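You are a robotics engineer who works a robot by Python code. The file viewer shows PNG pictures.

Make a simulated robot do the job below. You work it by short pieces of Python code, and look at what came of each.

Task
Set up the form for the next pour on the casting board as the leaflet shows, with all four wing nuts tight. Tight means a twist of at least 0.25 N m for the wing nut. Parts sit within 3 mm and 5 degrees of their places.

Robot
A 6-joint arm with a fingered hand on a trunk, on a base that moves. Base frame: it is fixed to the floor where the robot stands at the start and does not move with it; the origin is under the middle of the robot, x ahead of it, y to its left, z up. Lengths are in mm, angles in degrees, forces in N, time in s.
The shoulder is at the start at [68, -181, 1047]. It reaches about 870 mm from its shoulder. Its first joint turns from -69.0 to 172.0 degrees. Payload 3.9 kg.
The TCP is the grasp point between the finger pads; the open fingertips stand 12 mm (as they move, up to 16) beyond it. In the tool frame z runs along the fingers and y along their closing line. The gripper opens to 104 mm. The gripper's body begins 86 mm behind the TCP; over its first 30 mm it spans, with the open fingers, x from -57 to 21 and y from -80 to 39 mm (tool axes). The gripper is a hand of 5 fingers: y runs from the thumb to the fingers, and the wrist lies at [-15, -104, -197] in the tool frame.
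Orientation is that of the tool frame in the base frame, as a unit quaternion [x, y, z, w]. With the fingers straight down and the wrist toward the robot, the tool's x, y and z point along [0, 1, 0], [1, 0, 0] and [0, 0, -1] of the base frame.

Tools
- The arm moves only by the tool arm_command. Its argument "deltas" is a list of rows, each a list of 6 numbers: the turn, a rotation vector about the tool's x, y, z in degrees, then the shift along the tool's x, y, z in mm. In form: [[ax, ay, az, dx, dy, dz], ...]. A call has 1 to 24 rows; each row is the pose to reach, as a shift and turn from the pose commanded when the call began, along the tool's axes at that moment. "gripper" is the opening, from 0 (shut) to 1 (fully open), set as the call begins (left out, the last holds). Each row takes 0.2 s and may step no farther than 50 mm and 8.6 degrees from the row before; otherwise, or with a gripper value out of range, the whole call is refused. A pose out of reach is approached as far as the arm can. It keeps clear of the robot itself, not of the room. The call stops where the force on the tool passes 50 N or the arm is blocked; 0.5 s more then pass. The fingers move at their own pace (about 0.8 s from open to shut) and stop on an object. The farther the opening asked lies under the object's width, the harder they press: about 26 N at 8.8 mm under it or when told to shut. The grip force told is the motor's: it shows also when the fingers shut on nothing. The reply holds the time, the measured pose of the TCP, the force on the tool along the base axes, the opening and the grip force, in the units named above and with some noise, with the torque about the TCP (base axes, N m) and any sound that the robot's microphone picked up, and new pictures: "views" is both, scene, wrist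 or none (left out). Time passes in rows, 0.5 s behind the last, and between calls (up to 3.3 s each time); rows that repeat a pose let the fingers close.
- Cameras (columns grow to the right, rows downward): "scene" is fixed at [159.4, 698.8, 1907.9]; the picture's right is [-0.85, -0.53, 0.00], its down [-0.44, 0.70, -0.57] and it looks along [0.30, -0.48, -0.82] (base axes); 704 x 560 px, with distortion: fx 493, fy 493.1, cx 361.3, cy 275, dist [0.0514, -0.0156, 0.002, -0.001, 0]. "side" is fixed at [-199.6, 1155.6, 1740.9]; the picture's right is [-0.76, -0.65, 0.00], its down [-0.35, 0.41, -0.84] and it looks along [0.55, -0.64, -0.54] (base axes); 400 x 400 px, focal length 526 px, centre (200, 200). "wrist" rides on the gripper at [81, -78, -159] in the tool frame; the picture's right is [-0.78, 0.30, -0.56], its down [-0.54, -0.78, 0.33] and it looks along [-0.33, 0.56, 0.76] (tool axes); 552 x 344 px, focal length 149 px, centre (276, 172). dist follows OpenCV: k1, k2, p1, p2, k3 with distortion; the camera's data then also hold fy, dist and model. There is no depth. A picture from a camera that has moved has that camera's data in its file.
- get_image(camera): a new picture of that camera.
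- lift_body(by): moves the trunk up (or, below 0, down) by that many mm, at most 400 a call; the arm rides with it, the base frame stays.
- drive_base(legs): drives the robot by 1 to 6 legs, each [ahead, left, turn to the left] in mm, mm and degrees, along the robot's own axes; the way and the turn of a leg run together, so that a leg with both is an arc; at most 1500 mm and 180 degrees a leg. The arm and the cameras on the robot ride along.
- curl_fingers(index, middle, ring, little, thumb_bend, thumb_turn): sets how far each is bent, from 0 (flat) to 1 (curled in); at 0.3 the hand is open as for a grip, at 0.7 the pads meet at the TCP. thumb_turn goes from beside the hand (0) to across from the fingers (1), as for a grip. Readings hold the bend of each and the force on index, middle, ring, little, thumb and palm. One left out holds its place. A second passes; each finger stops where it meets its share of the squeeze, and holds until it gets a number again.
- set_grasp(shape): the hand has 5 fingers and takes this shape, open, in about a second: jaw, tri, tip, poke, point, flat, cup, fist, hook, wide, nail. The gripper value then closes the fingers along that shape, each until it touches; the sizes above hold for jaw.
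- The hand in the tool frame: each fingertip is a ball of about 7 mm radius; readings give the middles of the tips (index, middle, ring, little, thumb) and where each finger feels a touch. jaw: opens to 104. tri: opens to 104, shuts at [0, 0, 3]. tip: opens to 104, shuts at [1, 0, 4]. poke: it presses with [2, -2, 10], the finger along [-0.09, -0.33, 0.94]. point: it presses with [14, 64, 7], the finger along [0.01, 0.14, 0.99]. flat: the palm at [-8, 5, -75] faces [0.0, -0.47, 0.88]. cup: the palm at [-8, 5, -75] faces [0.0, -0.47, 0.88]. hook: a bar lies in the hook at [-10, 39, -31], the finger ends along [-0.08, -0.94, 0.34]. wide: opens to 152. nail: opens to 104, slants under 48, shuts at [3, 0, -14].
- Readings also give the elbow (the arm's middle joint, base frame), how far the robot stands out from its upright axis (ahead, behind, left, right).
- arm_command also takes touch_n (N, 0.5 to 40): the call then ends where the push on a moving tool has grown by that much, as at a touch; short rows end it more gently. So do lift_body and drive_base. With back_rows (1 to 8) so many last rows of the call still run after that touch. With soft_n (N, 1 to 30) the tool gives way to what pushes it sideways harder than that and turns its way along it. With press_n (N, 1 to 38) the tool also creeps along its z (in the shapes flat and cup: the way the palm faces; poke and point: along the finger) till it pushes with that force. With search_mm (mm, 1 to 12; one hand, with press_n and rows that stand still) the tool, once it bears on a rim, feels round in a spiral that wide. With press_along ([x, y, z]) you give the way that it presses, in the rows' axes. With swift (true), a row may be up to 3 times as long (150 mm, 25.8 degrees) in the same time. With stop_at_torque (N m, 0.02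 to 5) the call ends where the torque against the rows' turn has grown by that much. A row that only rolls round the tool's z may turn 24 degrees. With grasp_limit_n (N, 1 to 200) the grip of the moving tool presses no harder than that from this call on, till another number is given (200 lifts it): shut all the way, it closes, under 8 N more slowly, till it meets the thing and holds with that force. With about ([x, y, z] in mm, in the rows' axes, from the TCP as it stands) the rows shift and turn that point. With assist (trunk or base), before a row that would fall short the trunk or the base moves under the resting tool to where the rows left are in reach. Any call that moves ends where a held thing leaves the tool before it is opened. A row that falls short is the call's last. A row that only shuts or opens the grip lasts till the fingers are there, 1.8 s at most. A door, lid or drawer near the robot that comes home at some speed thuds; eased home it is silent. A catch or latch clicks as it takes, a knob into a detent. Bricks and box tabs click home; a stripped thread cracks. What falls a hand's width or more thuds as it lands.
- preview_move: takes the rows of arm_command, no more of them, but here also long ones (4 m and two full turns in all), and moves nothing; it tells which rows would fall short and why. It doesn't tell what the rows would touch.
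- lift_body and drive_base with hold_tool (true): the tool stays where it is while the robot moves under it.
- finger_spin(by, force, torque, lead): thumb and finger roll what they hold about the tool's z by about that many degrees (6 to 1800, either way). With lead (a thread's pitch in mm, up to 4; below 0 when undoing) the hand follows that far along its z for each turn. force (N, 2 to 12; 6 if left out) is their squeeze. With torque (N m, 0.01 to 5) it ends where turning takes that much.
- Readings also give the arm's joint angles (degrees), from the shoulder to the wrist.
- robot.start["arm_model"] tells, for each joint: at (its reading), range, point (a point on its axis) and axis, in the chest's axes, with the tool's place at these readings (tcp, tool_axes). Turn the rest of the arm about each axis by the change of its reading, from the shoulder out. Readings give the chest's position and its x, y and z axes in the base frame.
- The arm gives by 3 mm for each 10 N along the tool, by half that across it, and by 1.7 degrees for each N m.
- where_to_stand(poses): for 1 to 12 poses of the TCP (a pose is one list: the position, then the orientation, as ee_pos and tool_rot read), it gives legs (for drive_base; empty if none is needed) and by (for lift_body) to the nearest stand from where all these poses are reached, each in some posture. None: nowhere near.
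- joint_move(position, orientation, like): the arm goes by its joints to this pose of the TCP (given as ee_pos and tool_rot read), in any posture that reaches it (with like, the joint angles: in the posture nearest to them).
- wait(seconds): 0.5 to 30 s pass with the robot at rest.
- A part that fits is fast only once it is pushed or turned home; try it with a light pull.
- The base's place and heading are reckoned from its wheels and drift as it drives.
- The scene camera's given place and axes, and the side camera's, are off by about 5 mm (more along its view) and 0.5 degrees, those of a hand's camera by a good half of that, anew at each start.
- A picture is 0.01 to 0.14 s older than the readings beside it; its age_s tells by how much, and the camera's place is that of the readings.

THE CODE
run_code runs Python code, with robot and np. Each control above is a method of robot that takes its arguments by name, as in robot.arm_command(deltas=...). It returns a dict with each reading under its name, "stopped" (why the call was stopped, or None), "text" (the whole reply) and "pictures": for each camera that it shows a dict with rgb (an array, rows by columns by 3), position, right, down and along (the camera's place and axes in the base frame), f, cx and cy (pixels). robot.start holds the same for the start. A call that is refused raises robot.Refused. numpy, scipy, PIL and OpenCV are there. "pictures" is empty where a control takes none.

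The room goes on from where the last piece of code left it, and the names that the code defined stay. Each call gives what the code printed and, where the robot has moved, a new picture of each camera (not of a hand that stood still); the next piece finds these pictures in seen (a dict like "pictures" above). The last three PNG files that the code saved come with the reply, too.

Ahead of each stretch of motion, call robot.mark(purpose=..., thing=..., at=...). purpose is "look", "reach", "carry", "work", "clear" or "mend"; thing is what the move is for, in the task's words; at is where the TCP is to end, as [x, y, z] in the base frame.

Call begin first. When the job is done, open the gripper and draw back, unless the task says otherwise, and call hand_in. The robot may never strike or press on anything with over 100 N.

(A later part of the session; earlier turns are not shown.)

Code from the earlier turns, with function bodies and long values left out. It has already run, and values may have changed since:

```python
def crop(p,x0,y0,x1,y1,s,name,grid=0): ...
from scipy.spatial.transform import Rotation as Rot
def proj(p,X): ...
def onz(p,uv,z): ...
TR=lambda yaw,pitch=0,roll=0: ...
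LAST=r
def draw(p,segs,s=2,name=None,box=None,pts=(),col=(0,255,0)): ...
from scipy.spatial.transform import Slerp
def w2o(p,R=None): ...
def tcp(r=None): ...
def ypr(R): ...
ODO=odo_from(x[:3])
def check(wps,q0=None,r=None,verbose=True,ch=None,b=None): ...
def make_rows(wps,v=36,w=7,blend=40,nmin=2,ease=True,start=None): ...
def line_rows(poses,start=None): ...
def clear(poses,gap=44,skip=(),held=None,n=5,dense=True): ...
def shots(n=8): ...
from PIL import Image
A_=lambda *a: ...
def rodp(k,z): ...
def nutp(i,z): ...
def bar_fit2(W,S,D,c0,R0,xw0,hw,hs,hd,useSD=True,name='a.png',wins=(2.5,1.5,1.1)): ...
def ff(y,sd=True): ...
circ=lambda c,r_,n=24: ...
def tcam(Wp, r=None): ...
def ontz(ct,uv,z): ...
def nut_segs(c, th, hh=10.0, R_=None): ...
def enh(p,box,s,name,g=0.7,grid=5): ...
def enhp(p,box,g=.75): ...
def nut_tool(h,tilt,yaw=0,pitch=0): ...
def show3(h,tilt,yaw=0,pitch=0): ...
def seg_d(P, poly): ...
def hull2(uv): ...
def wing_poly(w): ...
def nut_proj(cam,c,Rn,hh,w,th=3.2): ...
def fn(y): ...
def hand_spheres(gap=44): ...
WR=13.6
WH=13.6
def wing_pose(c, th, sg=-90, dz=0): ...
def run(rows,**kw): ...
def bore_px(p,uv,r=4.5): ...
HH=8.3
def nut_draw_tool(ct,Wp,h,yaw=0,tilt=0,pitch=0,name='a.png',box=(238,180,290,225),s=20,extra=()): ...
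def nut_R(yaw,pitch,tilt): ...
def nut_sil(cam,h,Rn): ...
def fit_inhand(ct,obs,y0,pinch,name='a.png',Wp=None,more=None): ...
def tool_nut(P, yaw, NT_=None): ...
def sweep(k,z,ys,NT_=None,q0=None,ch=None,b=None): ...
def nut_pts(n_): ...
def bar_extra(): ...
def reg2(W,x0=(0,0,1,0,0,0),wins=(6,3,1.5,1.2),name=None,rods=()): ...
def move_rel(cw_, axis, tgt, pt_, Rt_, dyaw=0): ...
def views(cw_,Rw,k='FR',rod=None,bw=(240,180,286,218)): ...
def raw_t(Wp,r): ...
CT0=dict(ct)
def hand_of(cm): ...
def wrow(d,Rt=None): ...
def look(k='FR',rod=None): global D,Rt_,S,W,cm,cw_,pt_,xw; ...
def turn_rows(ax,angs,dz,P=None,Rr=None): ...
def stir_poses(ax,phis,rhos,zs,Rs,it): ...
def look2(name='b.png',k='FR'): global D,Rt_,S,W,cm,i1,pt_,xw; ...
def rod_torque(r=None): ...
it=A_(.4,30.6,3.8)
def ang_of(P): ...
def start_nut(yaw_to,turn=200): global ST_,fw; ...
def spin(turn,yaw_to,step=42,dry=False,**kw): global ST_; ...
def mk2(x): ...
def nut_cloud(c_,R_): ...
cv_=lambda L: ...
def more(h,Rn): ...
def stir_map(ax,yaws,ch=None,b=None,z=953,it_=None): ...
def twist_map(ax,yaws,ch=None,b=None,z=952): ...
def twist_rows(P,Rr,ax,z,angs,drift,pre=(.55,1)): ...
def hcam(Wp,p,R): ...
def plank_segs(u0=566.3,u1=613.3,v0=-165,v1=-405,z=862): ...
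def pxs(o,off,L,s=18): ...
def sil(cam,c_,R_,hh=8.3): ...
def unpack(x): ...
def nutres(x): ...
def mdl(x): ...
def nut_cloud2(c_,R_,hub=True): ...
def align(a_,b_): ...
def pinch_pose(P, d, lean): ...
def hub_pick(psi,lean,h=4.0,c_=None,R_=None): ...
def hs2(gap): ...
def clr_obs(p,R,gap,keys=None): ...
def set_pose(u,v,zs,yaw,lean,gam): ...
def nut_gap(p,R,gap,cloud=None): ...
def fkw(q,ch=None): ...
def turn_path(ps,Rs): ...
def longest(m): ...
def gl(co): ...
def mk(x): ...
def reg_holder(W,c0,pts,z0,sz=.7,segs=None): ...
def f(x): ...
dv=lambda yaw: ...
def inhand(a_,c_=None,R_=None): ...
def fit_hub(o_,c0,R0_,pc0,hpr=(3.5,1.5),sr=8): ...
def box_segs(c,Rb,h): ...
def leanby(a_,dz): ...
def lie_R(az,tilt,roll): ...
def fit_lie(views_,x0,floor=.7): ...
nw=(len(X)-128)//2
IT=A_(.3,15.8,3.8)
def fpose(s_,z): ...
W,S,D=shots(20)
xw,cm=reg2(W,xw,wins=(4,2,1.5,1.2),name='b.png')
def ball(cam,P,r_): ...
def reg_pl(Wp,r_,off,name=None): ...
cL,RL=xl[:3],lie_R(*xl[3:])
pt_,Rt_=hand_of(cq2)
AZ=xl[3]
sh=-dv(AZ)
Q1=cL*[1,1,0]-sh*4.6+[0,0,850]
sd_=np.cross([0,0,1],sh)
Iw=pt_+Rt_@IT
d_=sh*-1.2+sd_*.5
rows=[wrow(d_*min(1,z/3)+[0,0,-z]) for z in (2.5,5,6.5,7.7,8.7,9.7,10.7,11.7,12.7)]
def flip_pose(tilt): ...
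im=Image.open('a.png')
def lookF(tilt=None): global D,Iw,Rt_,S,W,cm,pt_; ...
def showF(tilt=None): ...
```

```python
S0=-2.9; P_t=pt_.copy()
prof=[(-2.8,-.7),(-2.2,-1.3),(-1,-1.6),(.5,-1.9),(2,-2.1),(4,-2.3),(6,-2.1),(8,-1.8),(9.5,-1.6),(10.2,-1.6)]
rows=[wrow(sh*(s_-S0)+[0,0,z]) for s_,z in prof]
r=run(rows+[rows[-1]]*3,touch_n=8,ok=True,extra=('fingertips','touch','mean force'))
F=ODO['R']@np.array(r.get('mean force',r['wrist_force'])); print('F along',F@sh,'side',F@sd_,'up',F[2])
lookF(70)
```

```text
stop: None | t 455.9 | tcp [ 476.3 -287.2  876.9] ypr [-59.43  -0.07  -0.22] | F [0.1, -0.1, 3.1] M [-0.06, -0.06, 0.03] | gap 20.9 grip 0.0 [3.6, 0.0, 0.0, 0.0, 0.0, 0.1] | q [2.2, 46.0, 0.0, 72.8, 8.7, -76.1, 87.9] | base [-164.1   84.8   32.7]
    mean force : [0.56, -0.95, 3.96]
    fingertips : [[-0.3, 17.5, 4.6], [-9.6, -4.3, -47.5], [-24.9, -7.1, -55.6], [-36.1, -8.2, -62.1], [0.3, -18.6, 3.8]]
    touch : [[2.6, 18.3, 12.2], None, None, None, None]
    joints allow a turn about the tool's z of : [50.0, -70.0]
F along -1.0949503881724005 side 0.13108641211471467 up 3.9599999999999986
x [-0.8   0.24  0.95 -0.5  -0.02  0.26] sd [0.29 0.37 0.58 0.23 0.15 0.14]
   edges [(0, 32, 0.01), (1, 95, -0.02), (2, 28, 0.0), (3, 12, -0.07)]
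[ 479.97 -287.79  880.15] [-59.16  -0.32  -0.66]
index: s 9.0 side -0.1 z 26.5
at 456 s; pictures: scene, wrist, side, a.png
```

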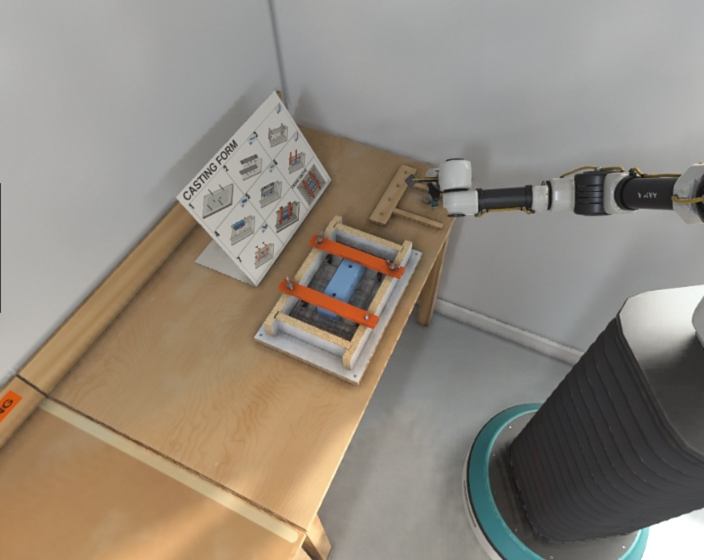

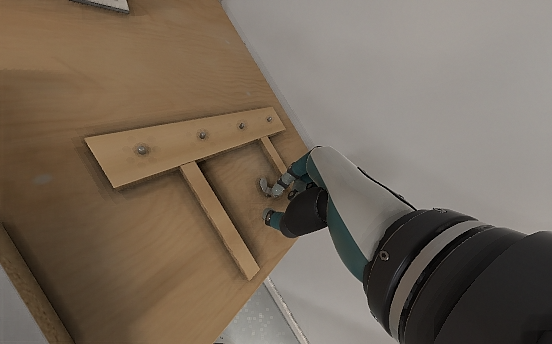

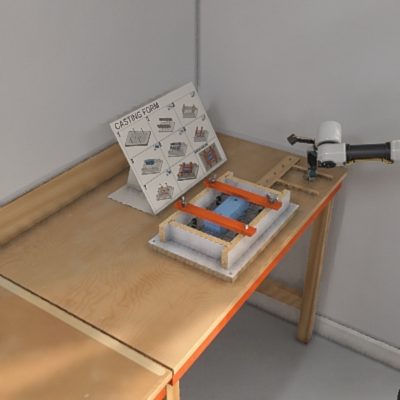

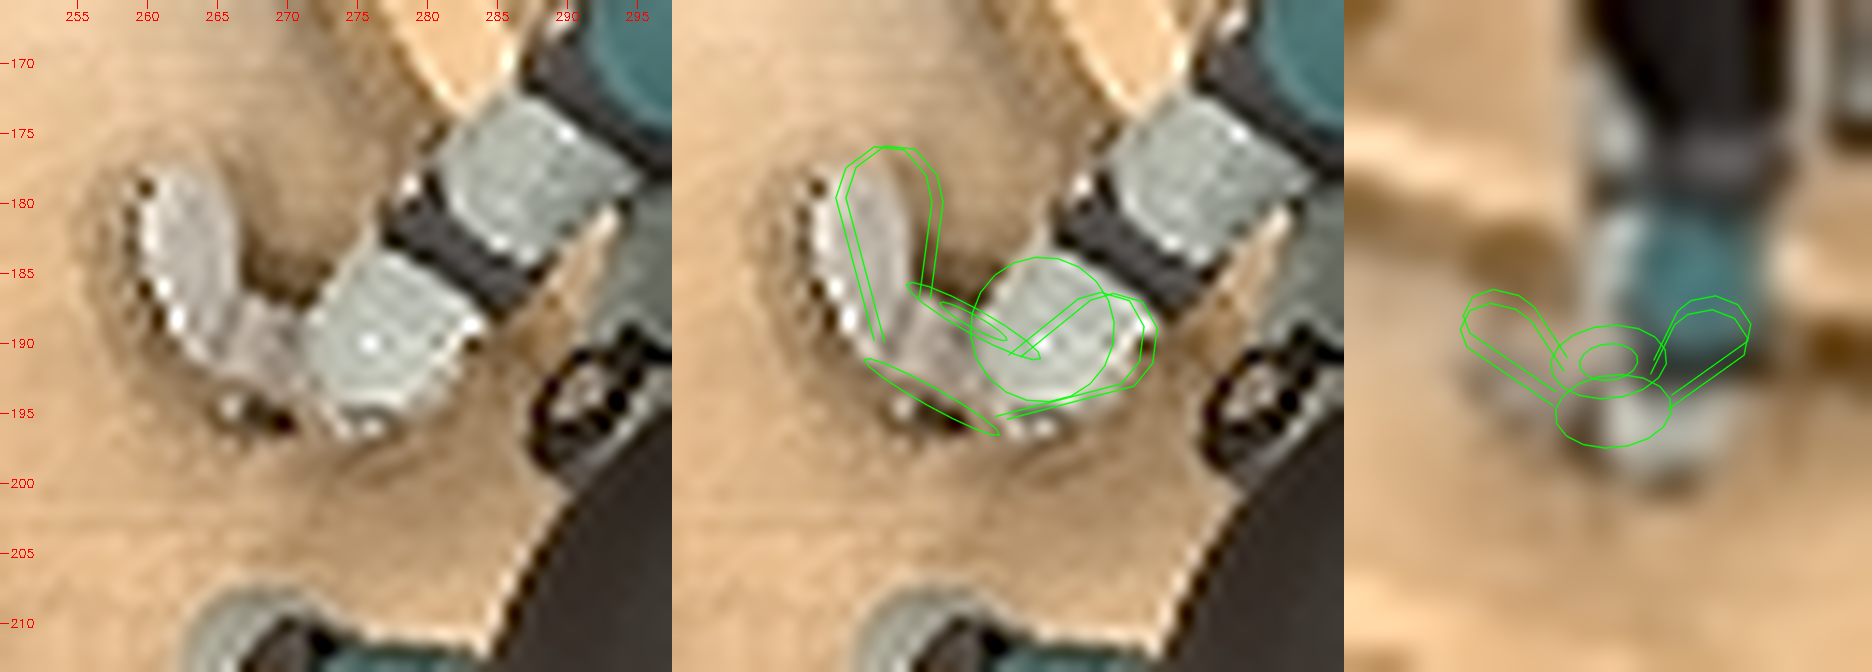

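```python
b=(254,170,290,204); e=enhp(cm,b)
o3=dict(A=pxs((250,166),(0,0),[(140,190),(165,160),(200,158),(228,200),(238,260),(140,250),(165,315),(205,360)],14),
  hub=pxs((250,166),(0,0),[(245,292),(275,305),(225,392),(260,412),(290,424)],14),
  B=pxs((250,166),(0,0),[(340,436),(385,428),(430,405)],14))
c_,R_=flip_pose(76); x3=fit_lie([(cm,o3)],np.r_[c_,AZ,76,0],floor=.5); R3=lie_R(*x3[3:]); X=nut_cloud2(x3[:3],R3); print('low A,B,hub',X[:nw,2].min(),X[nw:2*nw,2].min(),X[2*nw:,2].min()); print('s,side',(x3[:3]-Q1)@sh,(x3[:3]-Q1)@sd_,'touch in nut',R3.T@(pt_+Rt_@A_(*LAST['touch'][0])-x3[:3]))
ims=[crop(e,*b,18,None,5),draw(e,nut_segs(x3[:3],0,9,R3),18,None,box=b)]
u=proj(D,cL)[0].round().astype(int); b=(u[0]-11,u[1]-7,u[0]+11,u[1]+10); ims.append(draw(enhp(D,b),nut_segs(x3[:3],0,9,R3),36,None,box=b)[:,:650])
Image.fromarray(np.hstack(ims)).save('a.png')
```

```text
[ 486.3 -297.2  857.6  -54.9   67.3  -28.1] sd [ 0.8  0.8  0.5  2.3  2.8 16.3] rms 1.36
low A,B,hub 852.2230346277979 860.1046852670701 850.2707333368528
s,side 13.47183956350387 -0.4069181311121706 touch in nut [-2.06  6.77 10.7 ]
at 456 s; pictures: a.png
```

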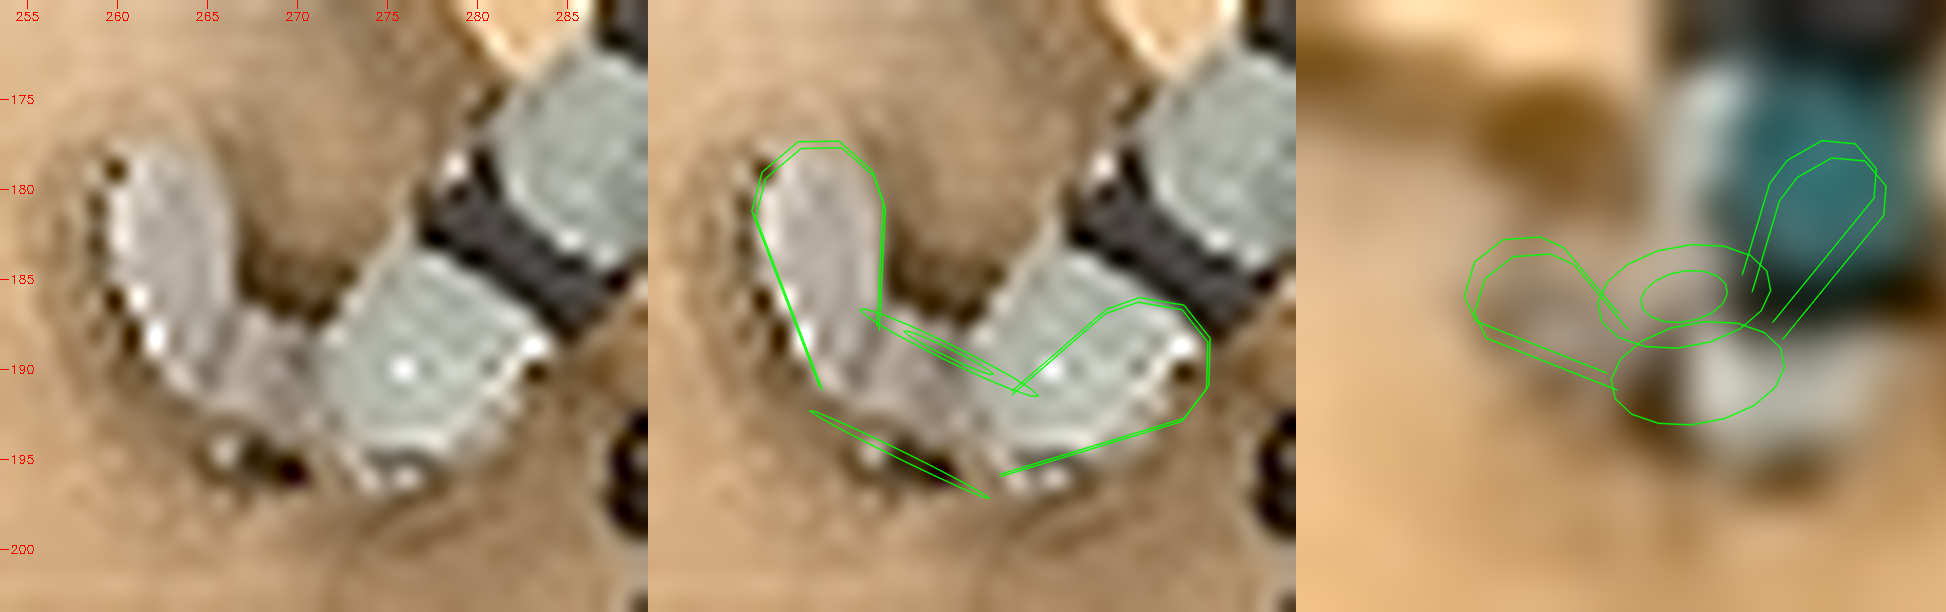

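```python
prof=[(11.5,-1.5),(13,-1.5),(14.6,-1.6),(16.3,-1.9),(18,-2.4),(19.6,-3.1),(21.1,-3.9),(22.5,-4.8),(23.8,-5.8),(25,-6.9),(26.2,-8),(27.4,-9),(28.7,-9.8),(30.2,-10.2),(32,-9.8),(34,-8),(35.5,-3),(36,5),(35,10)]
rows=[wrow(sh*(s_-10.2)+[0,0,z+1.6]) for s_,z in prof]
r=run(rows[:13]+[rows[12]]*3,touch_n=7,ok=True,extra=('fingertips','touch','mean force'))
F=ODO['R']@np.array(r.get('mean force',r['wrist_force'])); print('F along',F@sh,'side',F@sd_,'up',F[2])
lookF(5)
```

```text
stop: None | t 459.4 | tcp [ 466.3 -269.8  866.8] ypr [-59.53  -0.07  -0.22] | F [-0.5, -0.2, 0.4] M [0.0, -0.01, 0.03] | gap 20.9 grip 0.1 [0.0, 0.0, 0.0, 0.0, 0.1, 0.1] | q [1.3, 43.8, 0.0, 74.9, 6.6, -77.5, 89.3] | base [-164.1   84.8   32.7]
    mean force : [-0.67, 0.34, 1.11]
    fingertips : [[0.6, 18.8, 4.3], [-9.6, -4.3, -47.5], [-24.9, -7.1, -55.6], [-36.1, -8.2, -62.1], [0.3, -18.6, 3.8]]
    joints allow a turn about the tool's z of : [60.0, -70.0]
F along 0.6767305398127987 side 0.32639818701193496 up 1.1099999999999997
x [-0.67 -0.39  0.34 -0.19  0.    0.38] sd [0.32 0.36 0.59 0.21 0.14 0.15]
   edges [(0, 29, 0.03), (1, 88, -0.0), (2, 28, 0.0), (3, 12, -0.07)]
[ 470.14 -270.98  869.44] [-59.15  -0.17  -0.38]
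index: s 28.5 side -0.1 z 15.7
at 459 s; pictures: scene, wrist, side, a.png
```

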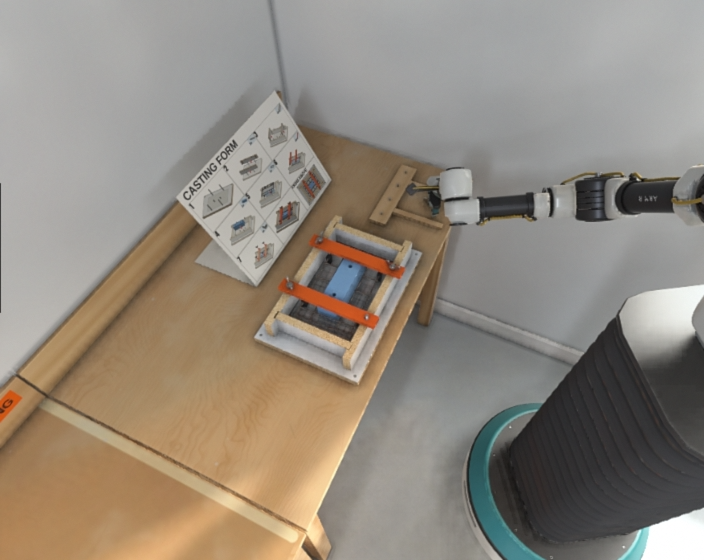

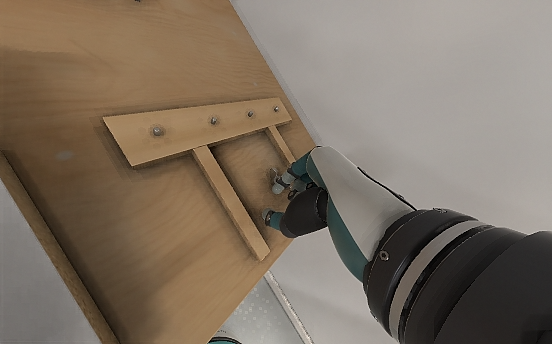

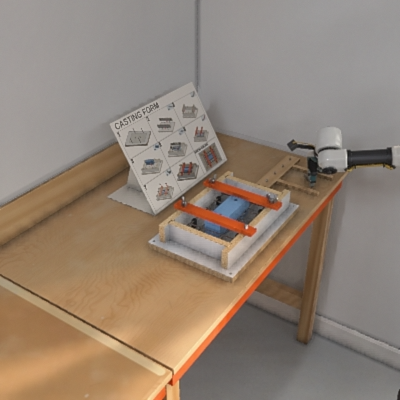

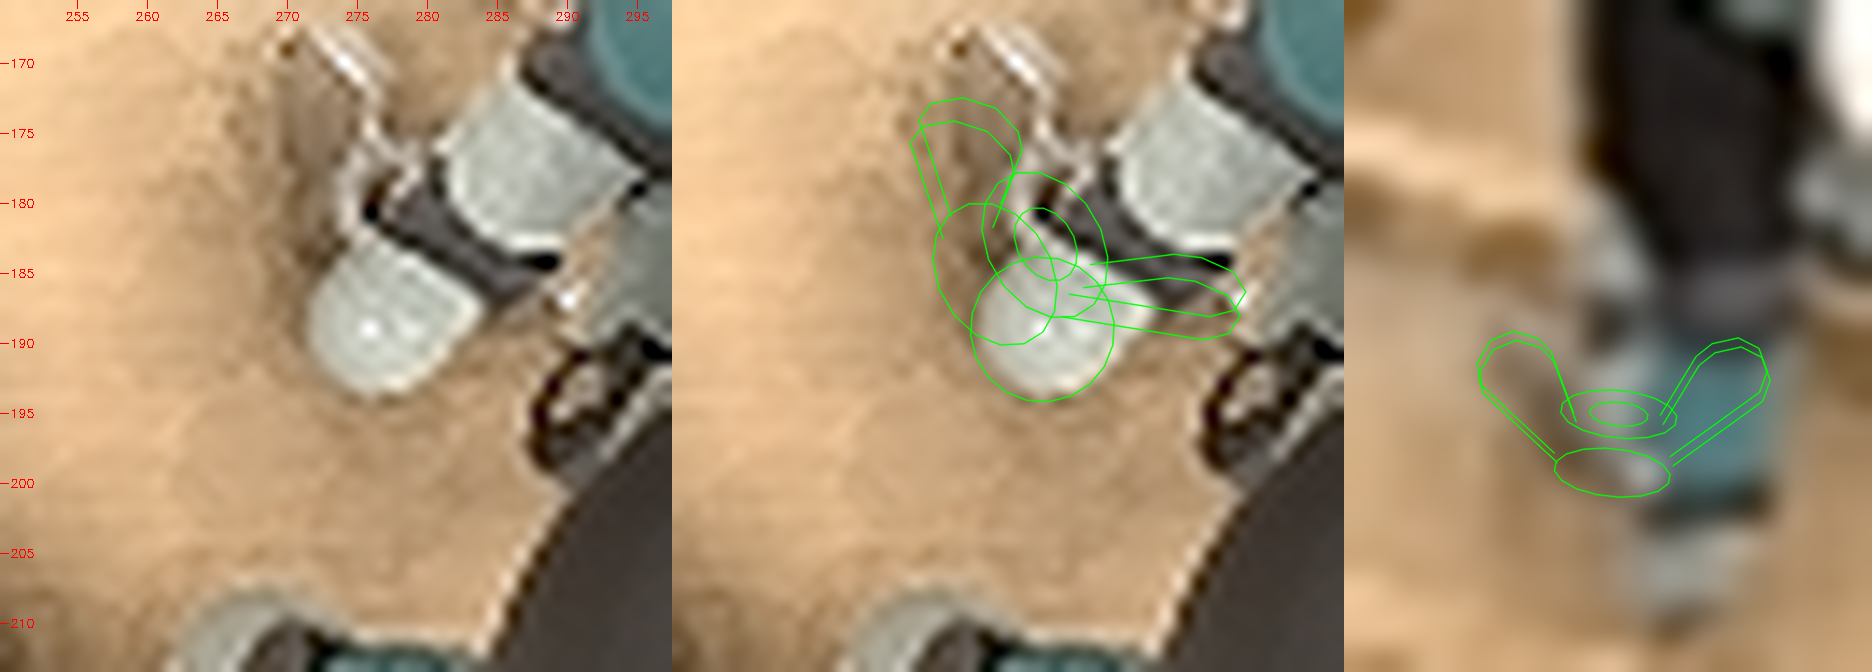

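```python
import inspect
print(WR,WH,HH,IT,it)
W,S,D=shots(16); cm=reg_pl(W,LAST,A_(4.5,-.8,2.3)); pt_,Rt_=hand_of(cm)
from PIL import Image
Image.fromarray(W['rgb']).resize((1656,1032),Image.BICUBIC).save('a.png')
print(LAST['fingertips'])
```

```text
13.6 13.6 8.3 [ 0.3 15.8  3.8] [ 0.4 30.6  3.8]
x [-0.67 -0.39  0.34 -0.19  0.    0.38] sd [0.32 0.36 0.59 0.21 0.14 0.15]
   edges [(0, 29, 0.02), (1, 88, -0.0), (2, 28, 0.0), (3, 12, -0.06)]
[ 470.14 -270.98  869.44] [-59.15  -0.17  -0.38]
[[0.6, 18.8, 4.3], [-9.6, -4.3, -47.5], [-24.9, -7.1, -55.6], [-36.1, -8.2, -62.1], [0.3, -18.6, 3.8]]
at 459 s; pictures: a.png
```

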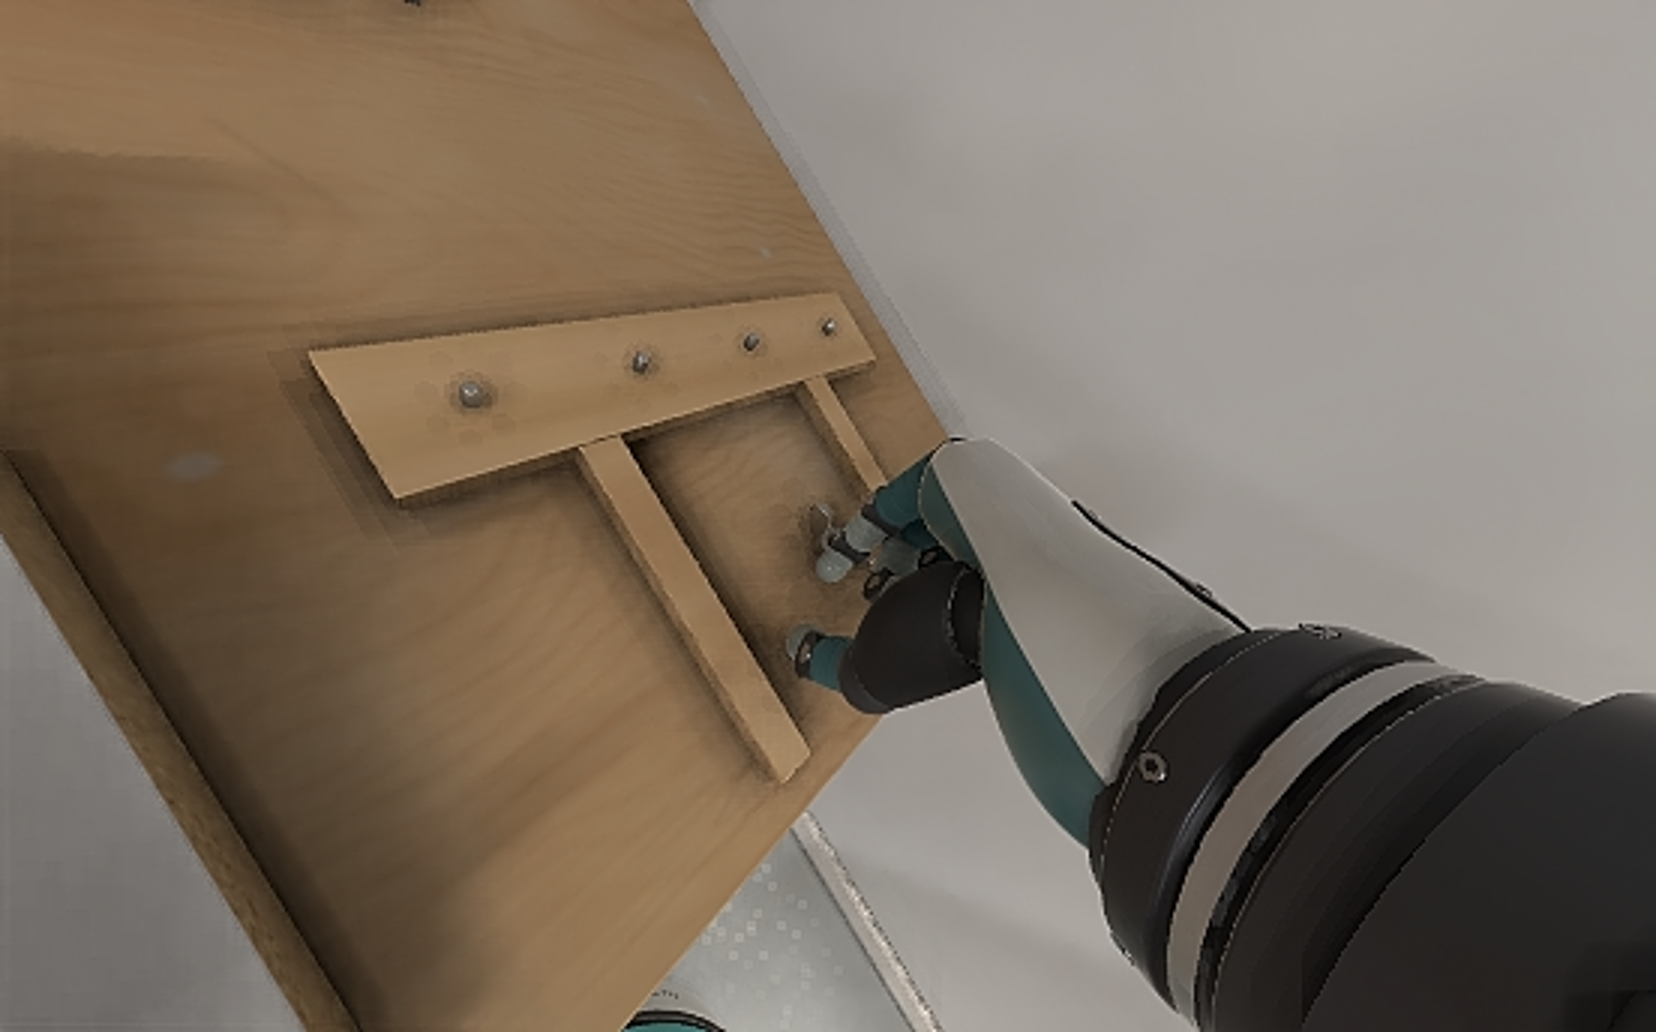

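```python
c0=A_(488,-299,850)
b=(256,160,296,200); e=enhp(cm,b)
i1=crop(e,*b,20,None,5)
i2=draw(e,nut_segs(c0,25,HH),20,None,box=b)
Image.fromarray(np.hstack([i1,i2])).save('a.png')
ims=[]
for C in (S,D):
    u=proj(C,c0+[0,0,8])[0].round().astype(int); b=(u[0]-14,u[1]-14,u[0]+14,u[1]+14); ims.append(crop(enhp(C,b),*b,16,None,5)); ims.append(draw(enhp(C,b),nut_segs(c0,25,HH),16,None,box=b))
Image.fromarray(np.hstack(ims)).save('b.png')
```

```text
at 459 s; pictures: a.png, b.png
```

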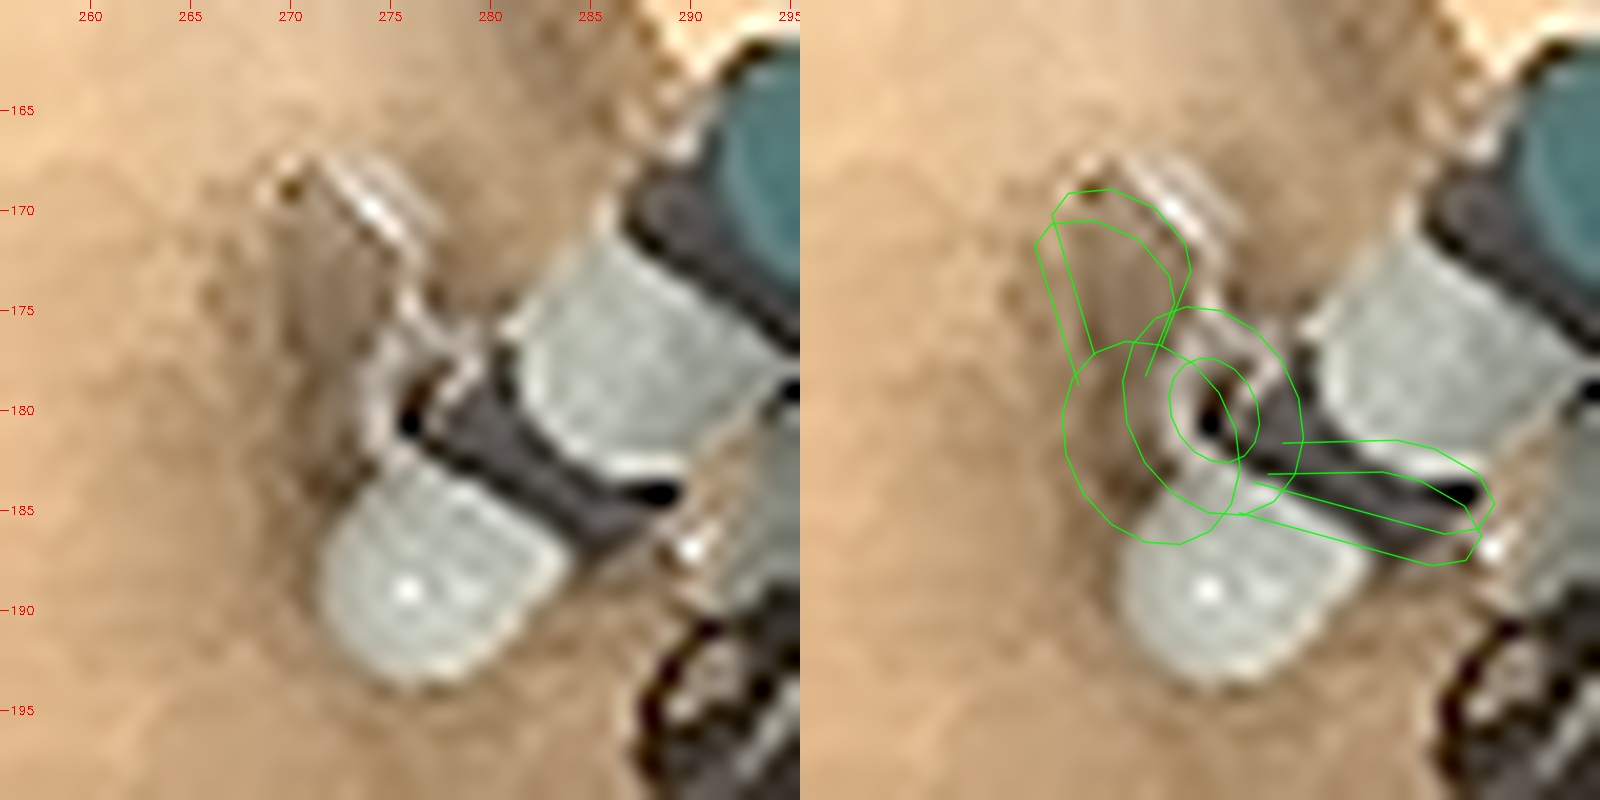

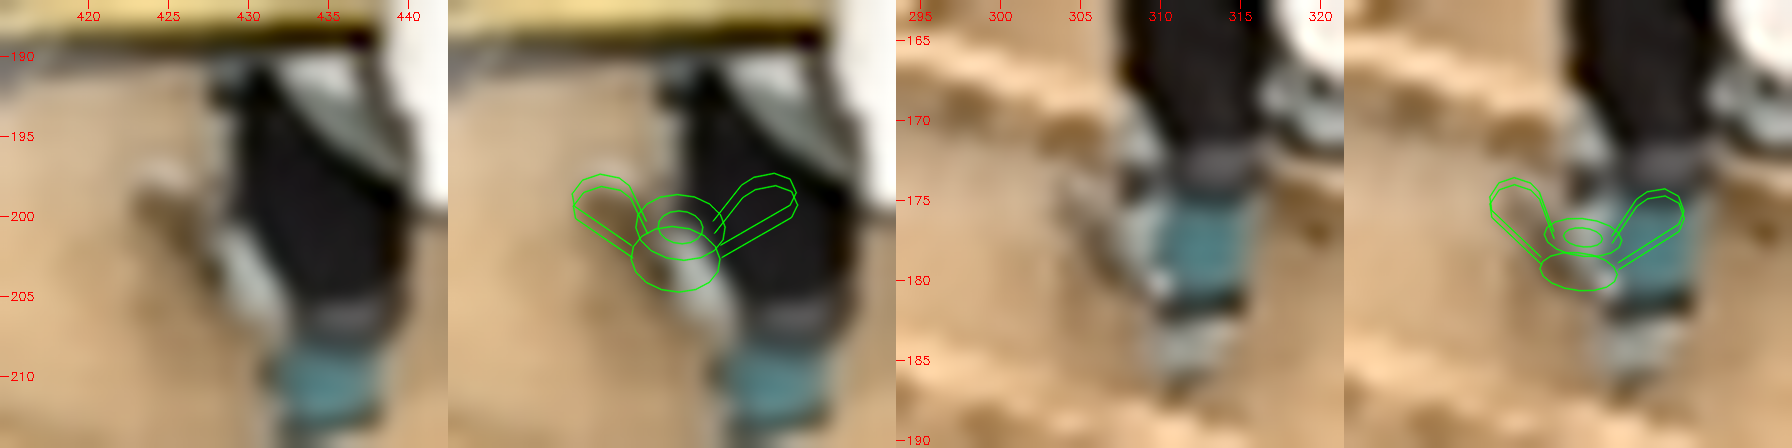

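```python
c1=onz(cm,(277.3,179.2),850+HH); c1[2]=850; print(c1)
th1=20
Pg,Rg=wing_pose(c1,th1); Ph=Pg+[0,0,24]
wps=[(pt_+1.5*sh+[0,0,19],Rt_),(Ph,Rg)]
rows,poses=make_rows(wps,v=14,w=5,blend=8,start=(pt_,Rt_))
for p,R in poses: print(p.round(1),ypr(R).round(0),'index',(p+R@A_(.6,18.8,4.3)-c1).round(1))
check([tcp()]+poses); clear(poses,24)
print(robot.preview_move(deltas=rows)['text'].split('\n')[0])
```

```text
[ 488.13 -301.52  850.  ]
[ 469.9 -270.5  875.9] [-59.  -0.  -0.] index [-8.1 15.1 21.8]
[ 469.8 -271.8  887.4] [-60.  -0.  -0.] index [-8.4 13.7 33.2]
[ 471.5 -283.2  889.4] [-63.  -0.  -0.] index [-7.6  1.8 35.2]
[ 473.3 -294.9  890.3] [-67.  -0.  -0.] index [ -6.8 -10.4  36.1]
[ 474.6 -303.   890.9] [-69.  -0.  -0.] index [ -6.2 -18.9  36.6]
[ 475.2 -306.6  891.2] [-70.   0.   0.] index [ -6.  -22.5  36.9]
  check: joint margin 34, self 162 mm, room 64 mm, |q6| 76 end q [  6.  47.  68.   9. -81.  93.]
  clear: [('table', 14, [0, 19, 4]), ('strip1', 15, [0, -20, 3]), ('strip2', 22, [0, 19, 4]), ('plank', 74, [5, 36, -23]), ('peg3', 93, [5, 36, -23])]
every row is in reach
at 459 s; pictures: scene, wrist, side
```

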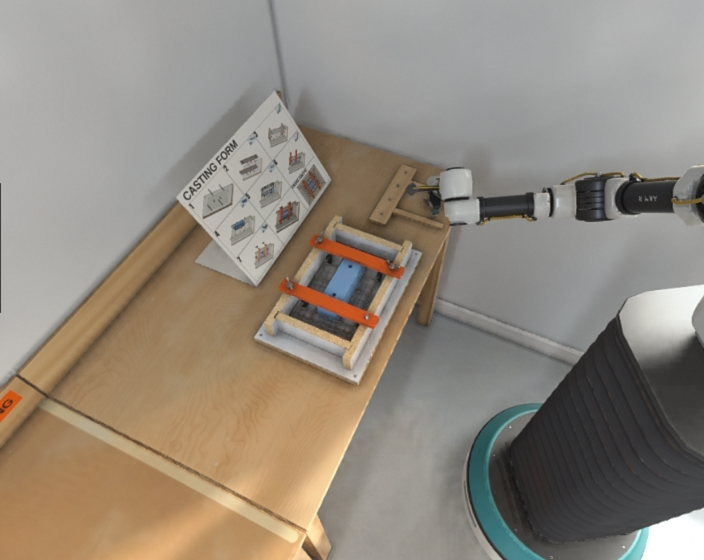

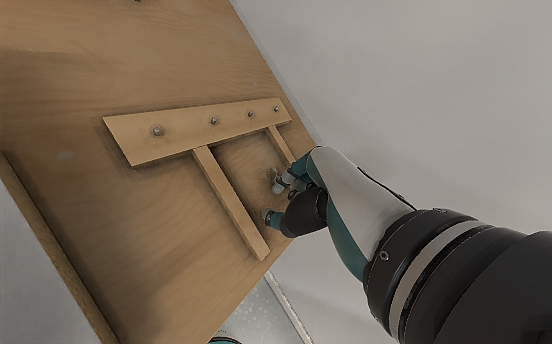

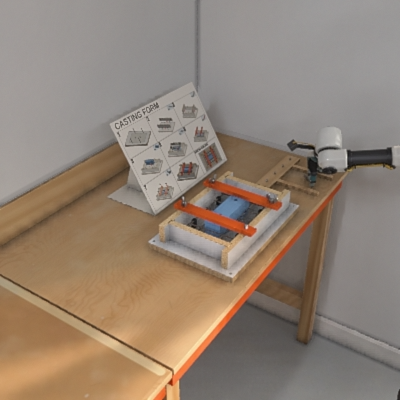

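```python
robot.mark(purpose='reach',thing='wing nut',at=w2o(Pg).tolist())
r=run(rows,gripper=0.18,extra=('fingertips',))
W,S,D=shots(20); cm=reg_pl(W,LAST,A_(4,-1,2.4)); pt_,Rt_=hand_of(cm)
u=proj(cm,c1+[0,0,10])[0].round().astype(int); b=(u[0]-20,u[1]-20,u[0]+20,u[1]+20); e=enhp(cm,b)
Image.fromarray(np.hstack([crop(e,*b,20,None,5),draw(e,nut_segs(c1,th1,HH),20,None,box=b)])).save('a.png')
ims=[]
for C in (S,D):
    u=proj(C,c1+[0,0,8])[0].round().astype(int); b=(u[0]-14,u[1]-14,u[0]+14,u[1]+14); ims.append(crop(enhp(C,b),*b,16,None,5)); ims.append(draw(enhp(C,b),nut_segs(c1,th1,HH),16,None,box=b))
Image.fromarray(np.hstack(ims)).save('b.png')
```

```text
stop: None | t 460.9 | tcp [ 470.7 -307.9  888.1] ypr [-70.63   0.05   0.7 ] | F [0.0, -0.1, -0.5] M [0.02, 0.01, 0.02] | gap 16.2 grip 0.1 [0.1, 0.0, 0.0, 0.1, 0.0, 0.0] | q [4.5, 47.4, 0.0, 70.6, 11.0, -82.4, 94.4] | base [-164.1   84.8   32.7]
    fingertips : [[1.2, 17.1, 3.8], [-9.6, -4.3, -47.5], [-24.9, -7.1, -55.6], [-36.2, -8.5, -60.8], [-0.2, -17.4, 2.8]]
    joints allow a turn about the tool's z of : [40.0, -70.0]
x [-0.32  2.3   0.39 -0.77 -0.01  0.35] sd [0.22 0.41 0.47 0.21 0.14 0.1 ]
   edges [(0, 40, 0.02), (1, 121, -0.0), (2, 36, 0.02), (3, 14, -0.04)]
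[ 474.39 -306.61  890.89] [-70.28  -0.21  -0.03]
at 461 s; pictures: scene, wrist, side, a.png, b.png
```

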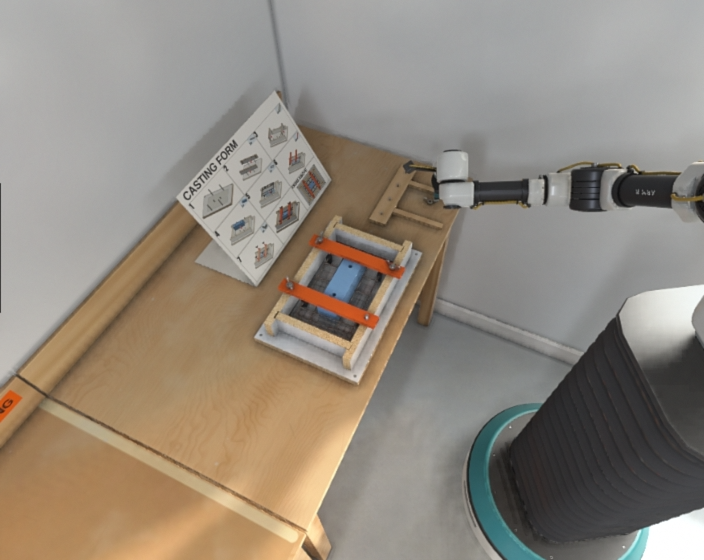

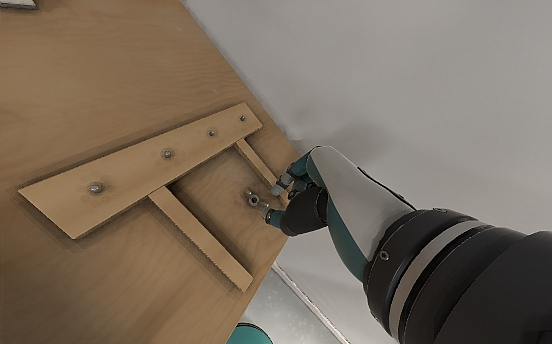

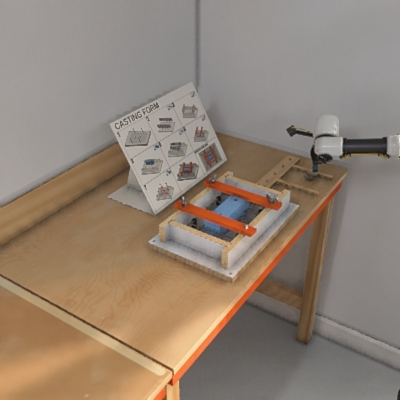

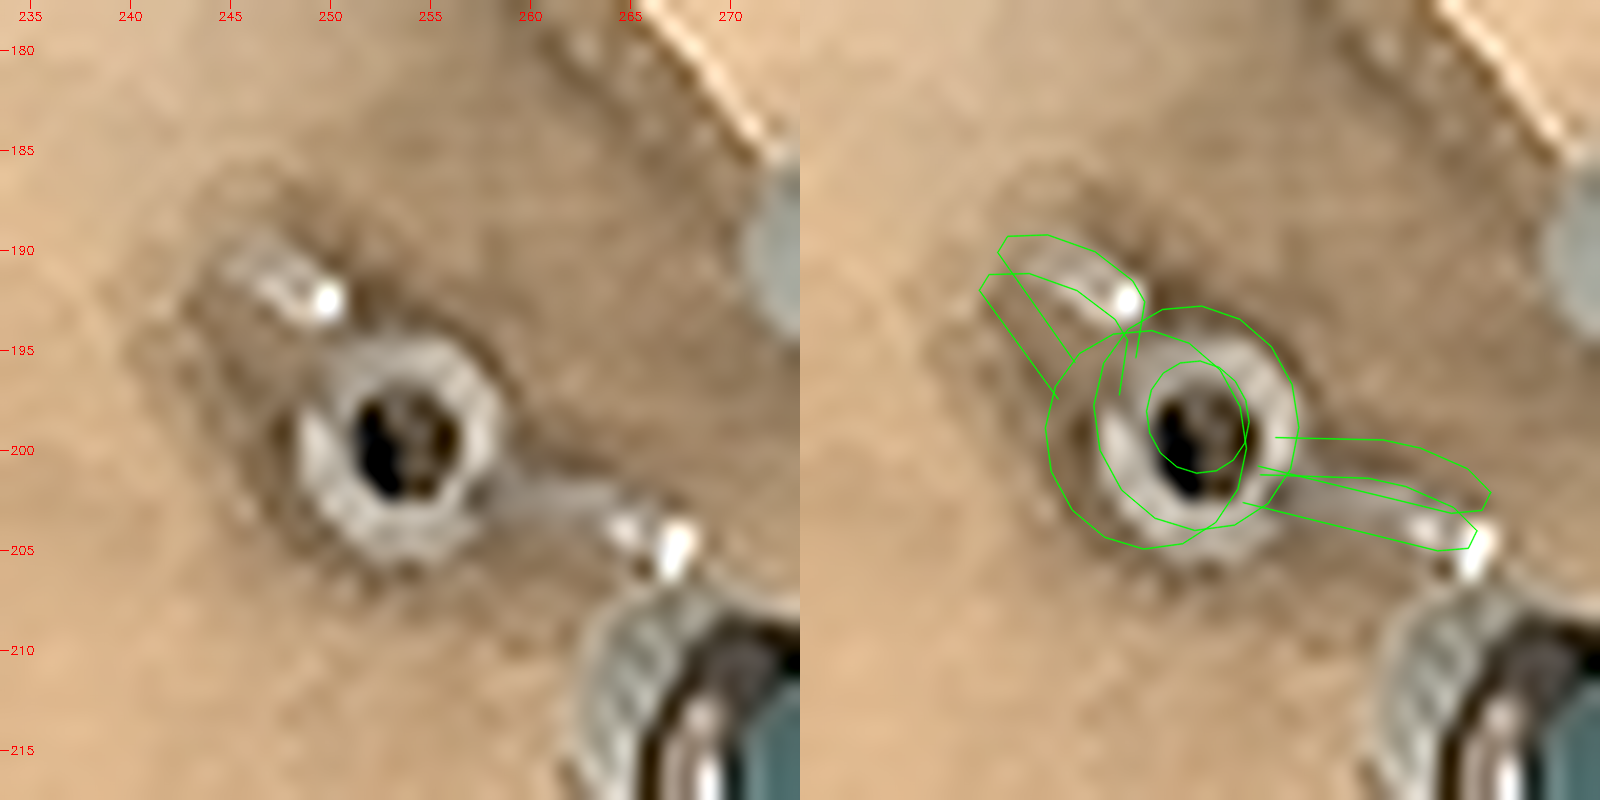

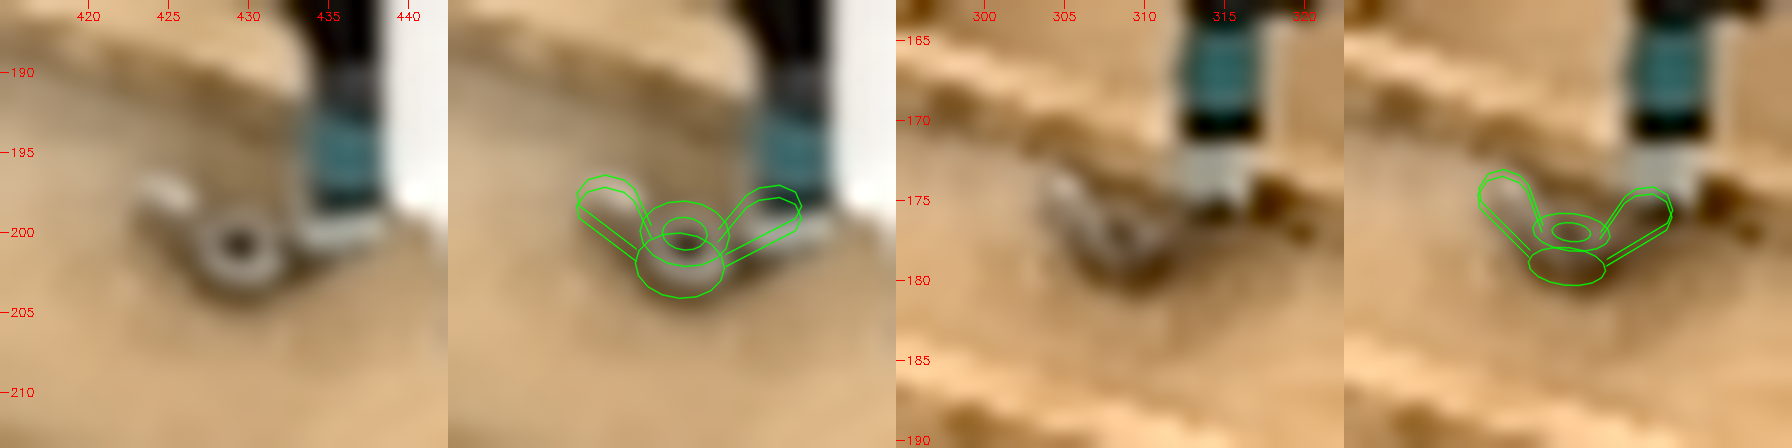

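```python
uv=bore_px(W,(253.7,199.7)); print(uv)
c1=onz(cm,uv,850+HH); c1[2]=850; print(c1, 'tool', Rt_.T@(c1+[0,0,HH]-pt_))
u=proj(cm,c1+[0,0,10])[0].round().astype(int); b=(u[0]-16,u[1]-16,u[0]+18,u[1]+14); e=enhp(cm,b)
Image.fromarray(np.hstack([draw(e,nut_segs(c1,t_,HH),18,None,box=b) for t_ in (14,17,20)])).save('a.png')
```

```text
[253.53 199.45]
[ 486.89 -300.52  850.  ] tool [13.94 -1.53 32.54]
at 461 s; pictures: a.png
```

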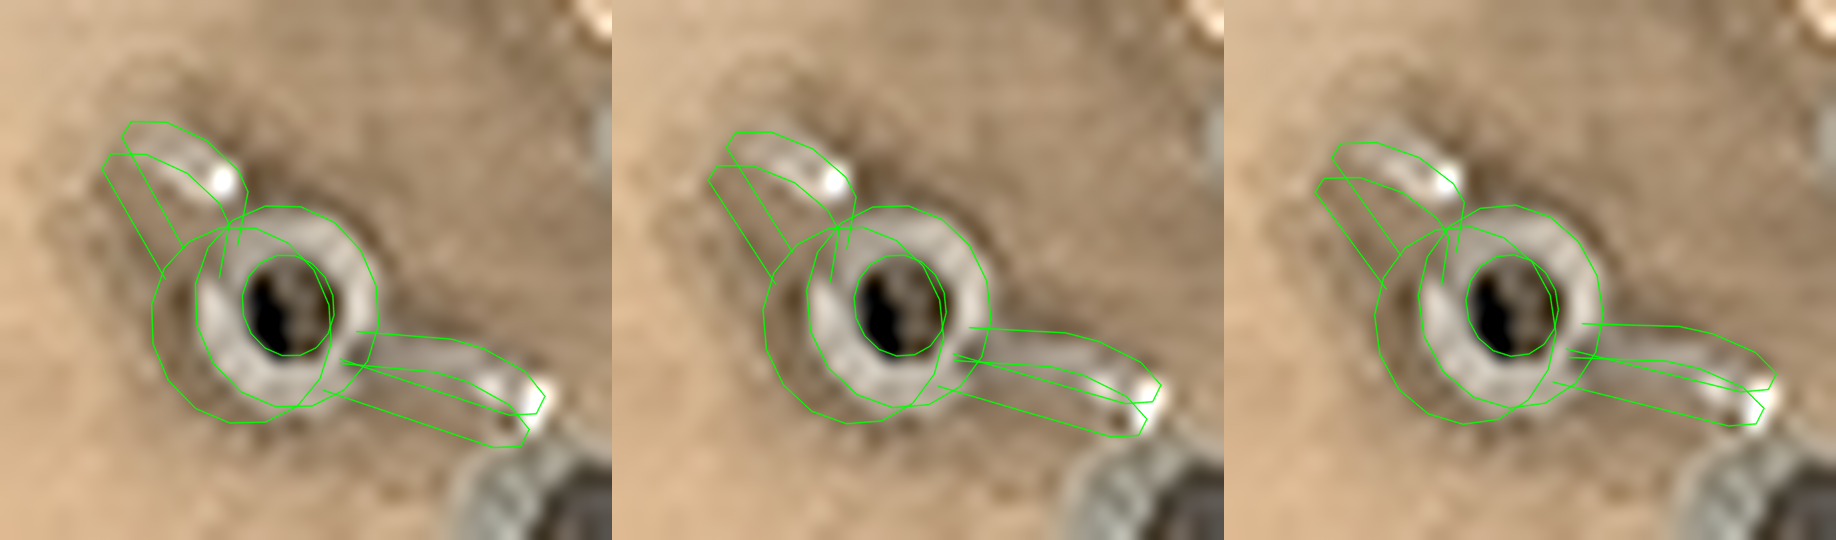

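```python
th1=16.5; Rg=TR(th1-90); Pg=c1+[0,0,HH]-Rg@A_(14.6,-1.8,9.6); print(Pg)
sl=Slerp([0,1],Rot.from_matrix([Rt_,Rg]))
poses=[(pt_+(Pg-pt_)*u,sl(min(1,u*1.4)).as_matrix()) for u in (.3,.65,.9,1)]
check([tcp()]+poses); clear(poses,18)
r=run(line_rows(poses,(pt_,Rt_)),gripper=0.13,extra=('fingertips',))
W,S,D=shots(20); cm=reg_pl(W,LAST,A_(3.7,1,2.7)); pt_,Rt_=hand_of(cm)
uv=bore_px(W,(260.7,196.5)); print(uv, ontz(CT0,uv,9.6), 'via table', Rt_.T@(onz(cm,uv,850+HH)-pt_))
nut_draw_tool(CT0,W,ontz(CT0,uv,9.6),box=(243,182,287,217),s=24);
```

```text
[ 473.4  -306.39  867.9 ]
  check: joint margin 34, self 163 mm, room 66 mm, |q6| 79 end q [ 10.  43.  62.   6. -79.  94.]
  clear: [('table', 6, [0, 16, 4]), ('strip2', 9, [2, 22, -5]), ('strip1', 41, [0, -29, -18]), ('plank', 76, [5, 34, -23]), ('peg3', 97, [5, 34, -23])]
stop: None | t 462.7 | tcp [ 469.5 -305.5  866.4] ypr [-73.33   0.12   0.56] | F [-0.2, 0.7, -0.1] M [-0.03, -0.01, -0.01] | gap 12.9 grip 0.1 [0.0, 0.1, 0.0, 0.1, 0.0, 0.0] | q [7.7, 43.9, 0.0, 64.7, 7.0, -80.6, 95.3] | base [-164.1   84.8   32.7]
    fingertips : [[-0.1, 14.1, 4.9], [-9.6, -4.3, -47.5], [-24.9, -7.1, -55.6], [-37.2, -8.3, -62.0], [0.3, -15.0, 2.7]]
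    joints allow a turn about the tool's z of : [40.0, -80.0]
x [ 0.27 -1.45 -0.73 -0.83  0.03  0.19] sd [0.19 0.45 0.47 0.18 0.16 0.1 ]
   edges [(0, 48, 0.02), (1, 128, -0.0), (2, 1, -0.0), (3, 15, -0.02)]
[ 473.46 -305.99  868.37] [-73.14  -0.15  -0.22]
[263.02 195.66] [12.    0.29  9.6 ] via table [11.82  0.5  10.04]
at 463 s; pictures: scene, wrist, side, a.png
```

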